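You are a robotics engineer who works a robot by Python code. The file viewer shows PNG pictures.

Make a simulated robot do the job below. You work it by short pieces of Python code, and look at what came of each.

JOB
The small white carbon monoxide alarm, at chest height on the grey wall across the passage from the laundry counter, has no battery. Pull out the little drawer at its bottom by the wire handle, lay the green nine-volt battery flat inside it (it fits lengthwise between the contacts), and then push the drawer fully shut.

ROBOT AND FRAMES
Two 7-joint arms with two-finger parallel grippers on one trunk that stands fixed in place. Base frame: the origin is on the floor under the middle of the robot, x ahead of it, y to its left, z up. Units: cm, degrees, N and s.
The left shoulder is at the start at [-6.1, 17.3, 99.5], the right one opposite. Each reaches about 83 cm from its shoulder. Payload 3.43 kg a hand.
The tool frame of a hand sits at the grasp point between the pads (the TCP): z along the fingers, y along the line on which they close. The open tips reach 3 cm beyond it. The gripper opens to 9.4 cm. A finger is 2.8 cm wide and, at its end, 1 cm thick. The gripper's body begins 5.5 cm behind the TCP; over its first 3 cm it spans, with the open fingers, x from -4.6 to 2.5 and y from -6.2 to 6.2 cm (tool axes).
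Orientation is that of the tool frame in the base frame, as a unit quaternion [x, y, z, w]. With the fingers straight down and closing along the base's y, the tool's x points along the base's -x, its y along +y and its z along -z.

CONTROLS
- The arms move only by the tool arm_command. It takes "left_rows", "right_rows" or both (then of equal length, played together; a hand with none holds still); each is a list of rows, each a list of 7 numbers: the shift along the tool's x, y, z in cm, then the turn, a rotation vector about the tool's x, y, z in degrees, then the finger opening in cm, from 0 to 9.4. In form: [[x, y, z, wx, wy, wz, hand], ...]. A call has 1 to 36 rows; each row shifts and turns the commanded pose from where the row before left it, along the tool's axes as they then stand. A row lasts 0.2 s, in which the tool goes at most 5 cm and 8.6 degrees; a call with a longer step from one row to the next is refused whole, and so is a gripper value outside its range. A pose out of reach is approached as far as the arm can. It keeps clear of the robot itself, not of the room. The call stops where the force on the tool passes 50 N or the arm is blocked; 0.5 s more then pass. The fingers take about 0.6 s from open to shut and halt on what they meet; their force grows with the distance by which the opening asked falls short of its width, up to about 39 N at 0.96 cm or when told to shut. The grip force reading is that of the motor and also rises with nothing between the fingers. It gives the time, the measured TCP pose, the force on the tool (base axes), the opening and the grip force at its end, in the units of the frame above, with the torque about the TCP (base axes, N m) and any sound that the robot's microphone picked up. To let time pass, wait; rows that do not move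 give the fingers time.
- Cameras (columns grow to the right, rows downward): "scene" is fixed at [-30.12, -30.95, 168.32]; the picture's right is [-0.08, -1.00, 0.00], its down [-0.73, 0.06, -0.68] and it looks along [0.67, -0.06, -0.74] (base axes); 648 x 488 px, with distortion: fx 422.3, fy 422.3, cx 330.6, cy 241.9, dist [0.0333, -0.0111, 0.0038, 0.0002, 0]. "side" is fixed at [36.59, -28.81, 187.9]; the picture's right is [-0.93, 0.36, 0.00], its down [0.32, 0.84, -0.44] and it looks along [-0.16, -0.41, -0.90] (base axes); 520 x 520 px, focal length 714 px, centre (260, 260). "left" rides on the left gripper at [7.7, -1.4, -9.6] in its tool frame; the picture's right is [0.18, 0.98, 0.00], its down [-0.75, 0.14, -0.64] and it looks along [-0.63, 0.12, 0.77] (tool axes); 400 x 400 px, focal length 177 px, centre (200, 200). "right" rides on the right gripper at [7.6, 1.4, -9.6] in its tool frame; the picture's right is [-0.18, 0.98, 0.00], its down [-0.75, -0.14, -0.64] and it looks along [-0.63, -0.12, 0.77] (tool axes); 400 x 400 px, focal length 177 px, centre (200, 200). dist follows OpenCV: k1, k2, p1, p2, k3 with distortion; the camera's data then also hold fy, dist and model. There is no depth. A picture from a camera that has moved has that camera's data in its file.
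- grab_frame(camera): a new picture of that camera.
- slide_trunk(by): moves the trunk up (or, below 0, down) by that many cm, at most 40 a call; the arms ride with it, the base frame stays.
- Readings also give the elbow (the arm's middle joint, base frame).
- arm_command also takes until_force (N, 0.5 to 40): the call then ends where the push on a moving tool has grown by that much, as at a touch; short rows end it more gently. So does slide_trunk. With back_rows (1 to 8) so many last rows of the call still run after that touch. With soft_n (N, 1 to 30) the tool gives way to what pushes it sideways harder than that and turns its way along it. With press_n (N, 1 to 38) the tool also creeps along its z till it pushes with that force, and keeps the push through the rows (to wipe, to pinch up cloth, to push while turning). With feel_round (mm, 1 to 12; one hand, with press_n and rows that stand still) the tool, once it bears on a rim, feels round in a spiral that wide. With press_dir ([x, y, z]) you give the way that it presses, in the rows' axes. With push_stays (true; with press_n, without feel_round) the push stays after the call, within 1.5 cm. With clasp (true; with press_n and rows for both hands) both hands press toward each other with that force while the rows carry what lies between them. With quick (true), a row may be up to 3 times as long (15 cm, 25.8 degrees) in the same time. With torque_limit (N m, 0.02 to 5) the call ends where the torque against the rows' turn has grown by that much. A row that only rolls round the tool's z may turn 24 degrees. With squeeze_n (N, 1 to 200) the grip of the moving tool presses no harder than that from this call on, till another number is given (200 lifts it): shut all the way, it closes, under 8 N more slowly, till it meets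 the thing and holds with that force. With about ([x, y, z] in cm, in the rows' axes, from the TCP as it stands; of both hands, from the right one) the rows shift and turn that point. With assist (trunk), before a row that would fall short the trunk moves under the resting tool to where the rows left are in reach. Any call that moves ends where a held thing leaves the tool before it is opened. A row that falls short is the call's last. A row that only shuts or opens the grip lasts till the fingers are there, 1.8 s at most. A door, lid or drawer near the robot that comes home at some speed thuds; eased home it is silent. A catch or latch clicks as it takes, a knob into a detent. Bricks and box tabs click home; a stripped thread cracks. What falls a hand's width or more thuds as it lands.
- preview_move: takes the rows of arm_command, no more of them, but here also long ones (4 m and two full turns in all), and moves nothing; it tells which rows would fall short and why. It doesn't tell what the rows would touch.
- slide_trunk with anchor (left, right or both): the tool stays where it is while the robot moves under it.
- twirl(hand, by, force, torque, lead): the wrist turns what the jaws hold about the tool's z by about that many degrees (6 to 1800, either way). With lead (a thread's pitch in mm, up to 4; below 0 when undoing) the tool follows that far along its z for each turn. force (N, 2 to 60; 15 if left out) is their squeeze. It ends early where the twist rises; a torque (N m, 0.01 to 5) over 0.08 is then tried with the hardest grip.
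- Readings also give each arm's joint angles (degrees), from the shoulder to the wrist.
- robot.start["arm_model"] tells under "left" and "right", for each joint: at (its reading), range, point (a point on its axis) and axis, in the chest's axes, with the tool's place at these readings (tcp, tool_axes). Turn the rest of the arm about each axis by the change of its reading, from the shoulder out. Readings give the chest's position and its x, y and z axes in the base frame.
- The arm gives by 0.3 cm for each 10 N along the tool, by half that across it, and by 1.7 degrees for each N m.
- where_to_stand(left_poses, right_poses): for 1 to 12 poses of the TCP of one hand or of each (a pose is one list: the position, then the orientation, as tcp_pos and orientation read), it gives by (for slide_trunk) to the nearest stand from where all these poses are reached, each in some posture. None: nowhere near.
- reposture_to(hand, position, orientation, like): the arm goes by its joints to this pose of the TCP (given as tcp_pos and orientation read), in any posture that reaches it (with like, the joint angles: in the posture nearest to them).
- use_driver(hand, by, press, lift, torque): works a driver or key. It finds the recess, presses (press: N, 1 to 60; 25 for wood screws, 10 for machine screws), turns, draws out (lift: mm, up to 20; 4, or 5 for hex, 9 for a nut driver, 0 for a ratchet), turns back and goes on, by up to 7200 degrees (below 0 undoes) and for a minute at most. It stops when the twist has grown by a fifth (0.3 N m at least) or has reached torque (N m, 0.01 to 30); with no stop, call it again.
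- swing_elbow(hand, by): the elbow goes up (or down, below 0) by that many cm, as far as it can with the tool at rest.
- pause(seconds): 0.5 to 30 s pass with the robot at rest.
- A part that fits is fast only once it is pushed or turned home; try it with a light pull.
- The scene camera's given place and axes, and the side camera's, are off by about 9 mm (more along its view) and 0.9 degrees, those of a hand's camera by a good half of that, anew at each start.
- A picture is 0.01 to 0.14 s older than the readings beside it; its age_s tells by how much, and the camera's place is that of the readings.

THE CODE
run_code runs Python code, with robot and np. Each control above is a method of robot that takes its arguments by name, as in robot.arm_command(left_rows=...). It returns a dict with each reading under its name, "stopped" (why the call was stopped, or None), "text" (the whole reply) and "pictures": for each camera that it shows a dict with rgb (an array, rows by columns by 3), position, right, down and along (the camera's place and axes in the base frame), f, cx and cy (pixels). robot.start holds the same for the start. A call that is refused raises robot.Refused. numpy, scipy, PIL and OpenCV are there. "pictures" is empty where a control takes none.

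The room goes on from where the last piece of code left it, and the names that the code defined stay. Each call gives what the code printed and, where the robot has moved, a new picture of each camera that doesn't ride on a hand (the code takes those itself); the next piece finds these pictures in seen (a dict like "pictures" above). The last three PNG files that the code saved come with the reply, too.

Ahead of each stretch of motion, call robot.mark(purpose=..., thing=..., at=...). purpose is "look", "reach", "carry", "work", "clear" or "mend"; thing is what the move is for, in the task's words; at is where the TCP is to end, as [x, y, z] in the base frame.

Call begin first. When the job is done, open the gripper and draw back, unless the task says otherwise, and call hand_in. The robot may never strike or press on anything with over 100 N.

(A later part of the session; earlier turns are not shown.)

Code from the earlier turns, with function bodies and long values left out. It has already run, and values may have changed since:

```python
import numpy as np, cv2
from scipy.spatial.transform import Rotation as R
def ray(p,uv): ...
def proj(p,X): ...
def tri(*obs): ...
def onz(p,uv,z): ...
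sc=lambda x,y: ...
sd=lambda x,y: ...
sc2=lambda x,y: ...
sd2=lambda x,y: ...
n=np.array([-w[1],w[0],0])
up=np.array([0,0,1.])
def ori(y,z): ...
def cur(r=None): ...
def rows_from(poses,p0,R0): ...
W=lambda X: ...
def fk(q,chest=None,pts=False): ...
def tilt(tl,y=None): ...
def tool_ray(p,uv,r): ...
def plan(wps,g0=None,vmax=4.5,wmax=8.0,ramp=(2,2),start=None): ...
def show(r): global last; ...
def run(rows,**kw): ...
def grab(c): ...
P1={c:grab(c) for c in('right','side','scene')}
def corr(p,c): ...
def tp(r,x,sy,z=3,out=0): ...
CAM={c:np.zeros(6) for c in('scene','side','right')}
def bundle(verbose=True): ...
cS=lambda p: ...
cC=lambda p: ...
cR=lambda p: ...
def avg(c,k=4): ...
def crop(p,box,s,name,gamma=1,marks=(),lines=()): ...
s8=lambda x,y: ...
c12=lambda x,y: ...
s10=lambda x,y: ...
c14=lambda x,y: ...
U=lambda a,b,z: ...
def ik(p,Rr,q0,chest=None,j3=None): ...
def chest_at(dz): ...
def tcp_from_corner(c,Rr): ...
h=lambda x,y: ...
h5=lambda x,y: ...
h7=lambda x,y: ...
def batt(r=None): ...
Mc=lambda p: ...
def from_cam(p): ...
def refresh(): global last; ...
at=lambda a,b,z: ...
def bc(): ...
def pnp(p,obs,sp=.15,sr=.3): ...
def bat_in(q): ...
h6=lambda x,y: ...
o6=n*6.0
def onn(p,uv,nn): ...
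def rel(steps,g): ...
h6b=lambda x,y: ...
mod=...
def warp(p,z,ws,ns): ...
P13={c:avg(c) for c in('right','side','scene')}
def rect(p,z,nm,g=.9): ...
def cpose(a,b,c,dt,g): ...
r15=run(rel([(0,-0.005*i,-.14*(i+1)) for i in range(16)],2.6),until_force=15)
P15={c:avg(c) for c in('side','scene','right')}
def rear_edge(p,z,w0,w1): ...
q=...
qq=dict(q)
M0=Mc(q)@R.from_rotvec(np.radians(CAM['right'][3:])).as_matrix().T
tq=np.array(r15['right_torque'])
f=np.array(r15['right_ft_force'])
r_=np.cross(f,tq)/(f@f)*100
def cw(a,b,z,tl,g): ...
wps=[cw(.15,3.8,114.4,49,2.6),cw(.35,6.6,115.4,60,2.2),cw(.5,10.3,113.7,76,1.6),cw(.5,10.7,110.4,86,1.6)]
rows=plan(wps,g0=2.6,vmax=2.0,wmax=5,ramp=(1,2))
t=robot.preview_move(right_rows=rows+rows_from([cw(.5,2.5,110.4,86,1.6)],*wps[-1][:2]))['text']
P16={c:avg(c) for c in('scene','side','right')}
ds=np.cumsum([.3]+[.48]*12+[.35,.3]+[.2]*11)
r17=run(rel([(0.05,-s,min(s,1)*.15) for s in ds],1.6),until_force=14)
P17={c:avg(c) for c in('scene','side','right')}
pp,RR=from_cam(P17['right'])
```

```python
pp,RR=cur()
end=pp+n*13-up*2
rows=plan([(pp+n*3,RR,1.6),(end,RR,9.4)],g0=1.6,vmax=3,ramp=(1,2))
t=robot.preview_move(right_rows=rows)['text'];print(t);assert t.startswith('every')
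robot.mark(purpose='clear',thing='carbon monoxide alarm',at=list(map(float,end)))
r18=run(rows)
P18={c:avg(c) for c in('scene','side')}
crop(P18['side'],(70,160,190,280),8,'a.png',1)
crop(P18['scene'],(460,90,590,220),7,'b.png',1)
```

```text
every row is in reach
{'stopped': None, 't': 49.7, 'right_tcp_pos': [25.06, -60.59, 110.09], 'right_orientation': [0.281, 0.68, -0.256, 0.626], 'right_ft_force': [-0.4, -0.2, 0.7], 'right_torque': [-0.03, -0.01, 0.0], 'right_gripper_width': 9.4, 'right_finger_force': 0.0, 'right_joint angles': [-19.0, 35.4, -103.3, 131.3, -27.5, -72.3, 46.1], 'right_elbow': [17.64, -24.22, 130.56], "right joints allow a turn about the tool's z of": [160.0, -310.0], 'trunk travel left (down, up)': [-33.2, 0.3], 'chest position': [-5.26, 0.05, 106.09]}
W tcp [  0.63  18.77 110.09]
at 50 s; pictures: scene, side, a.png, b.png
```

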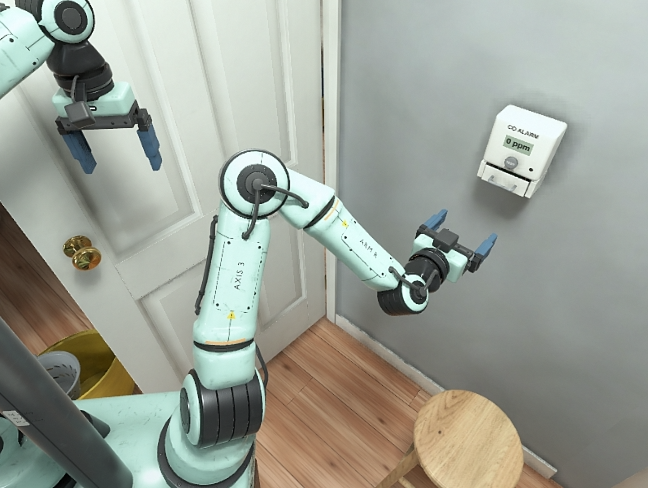

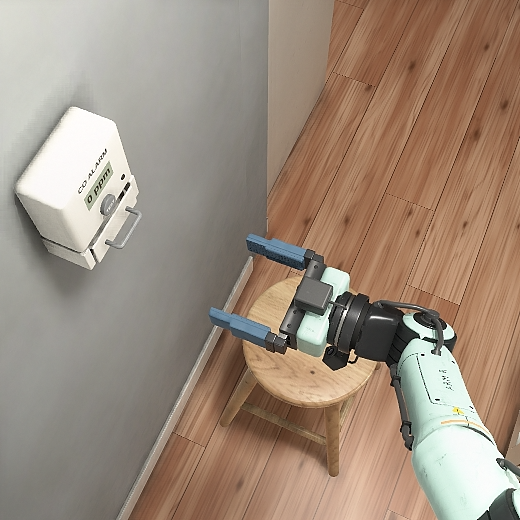

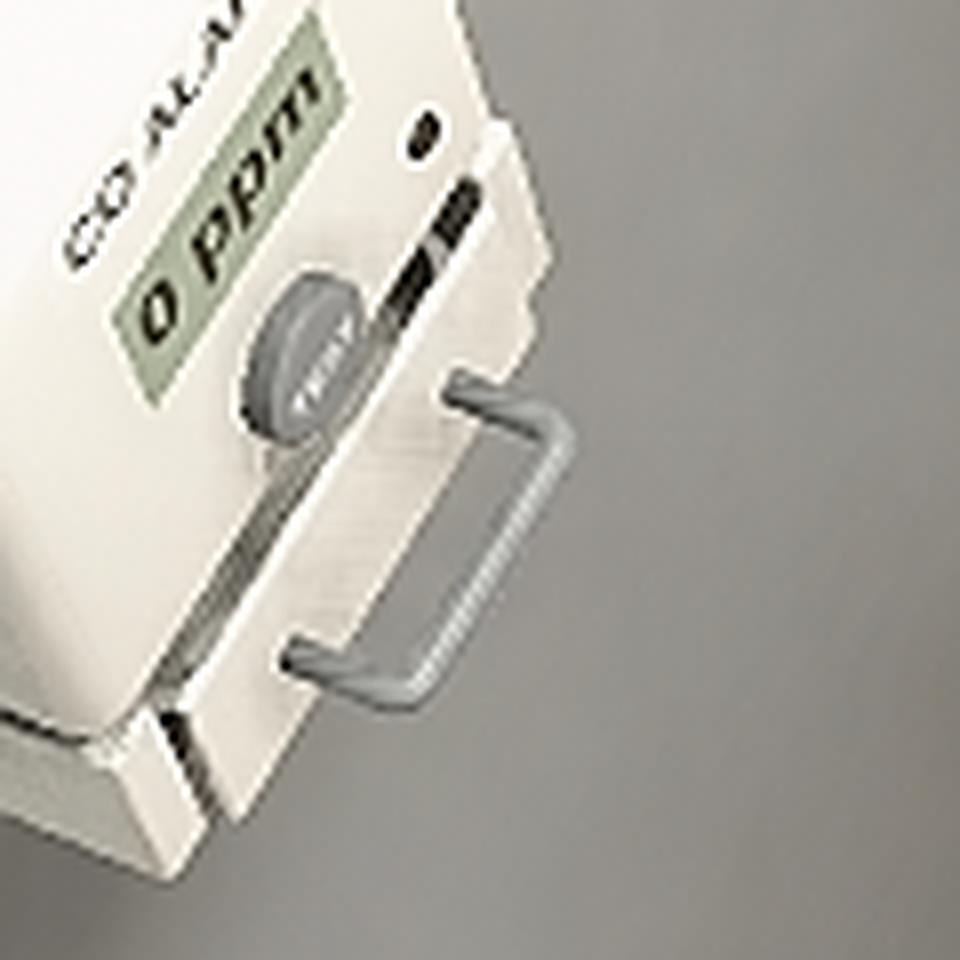

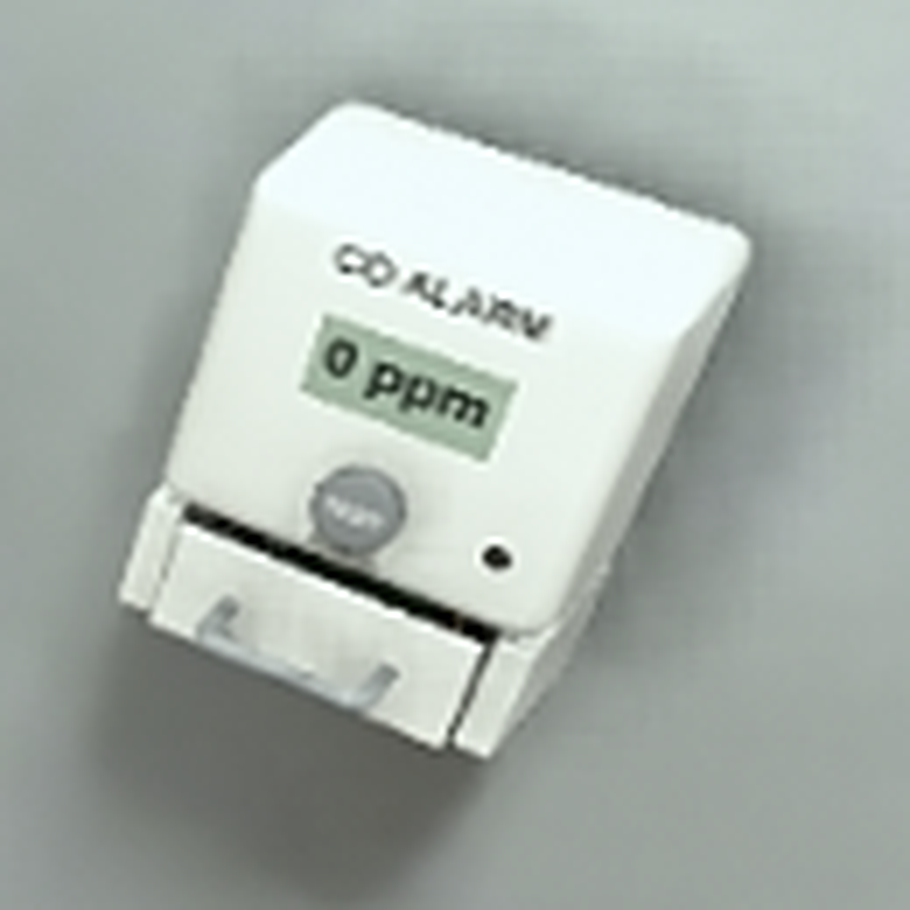

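Request:
hand_in()

```text
Handed in.
```

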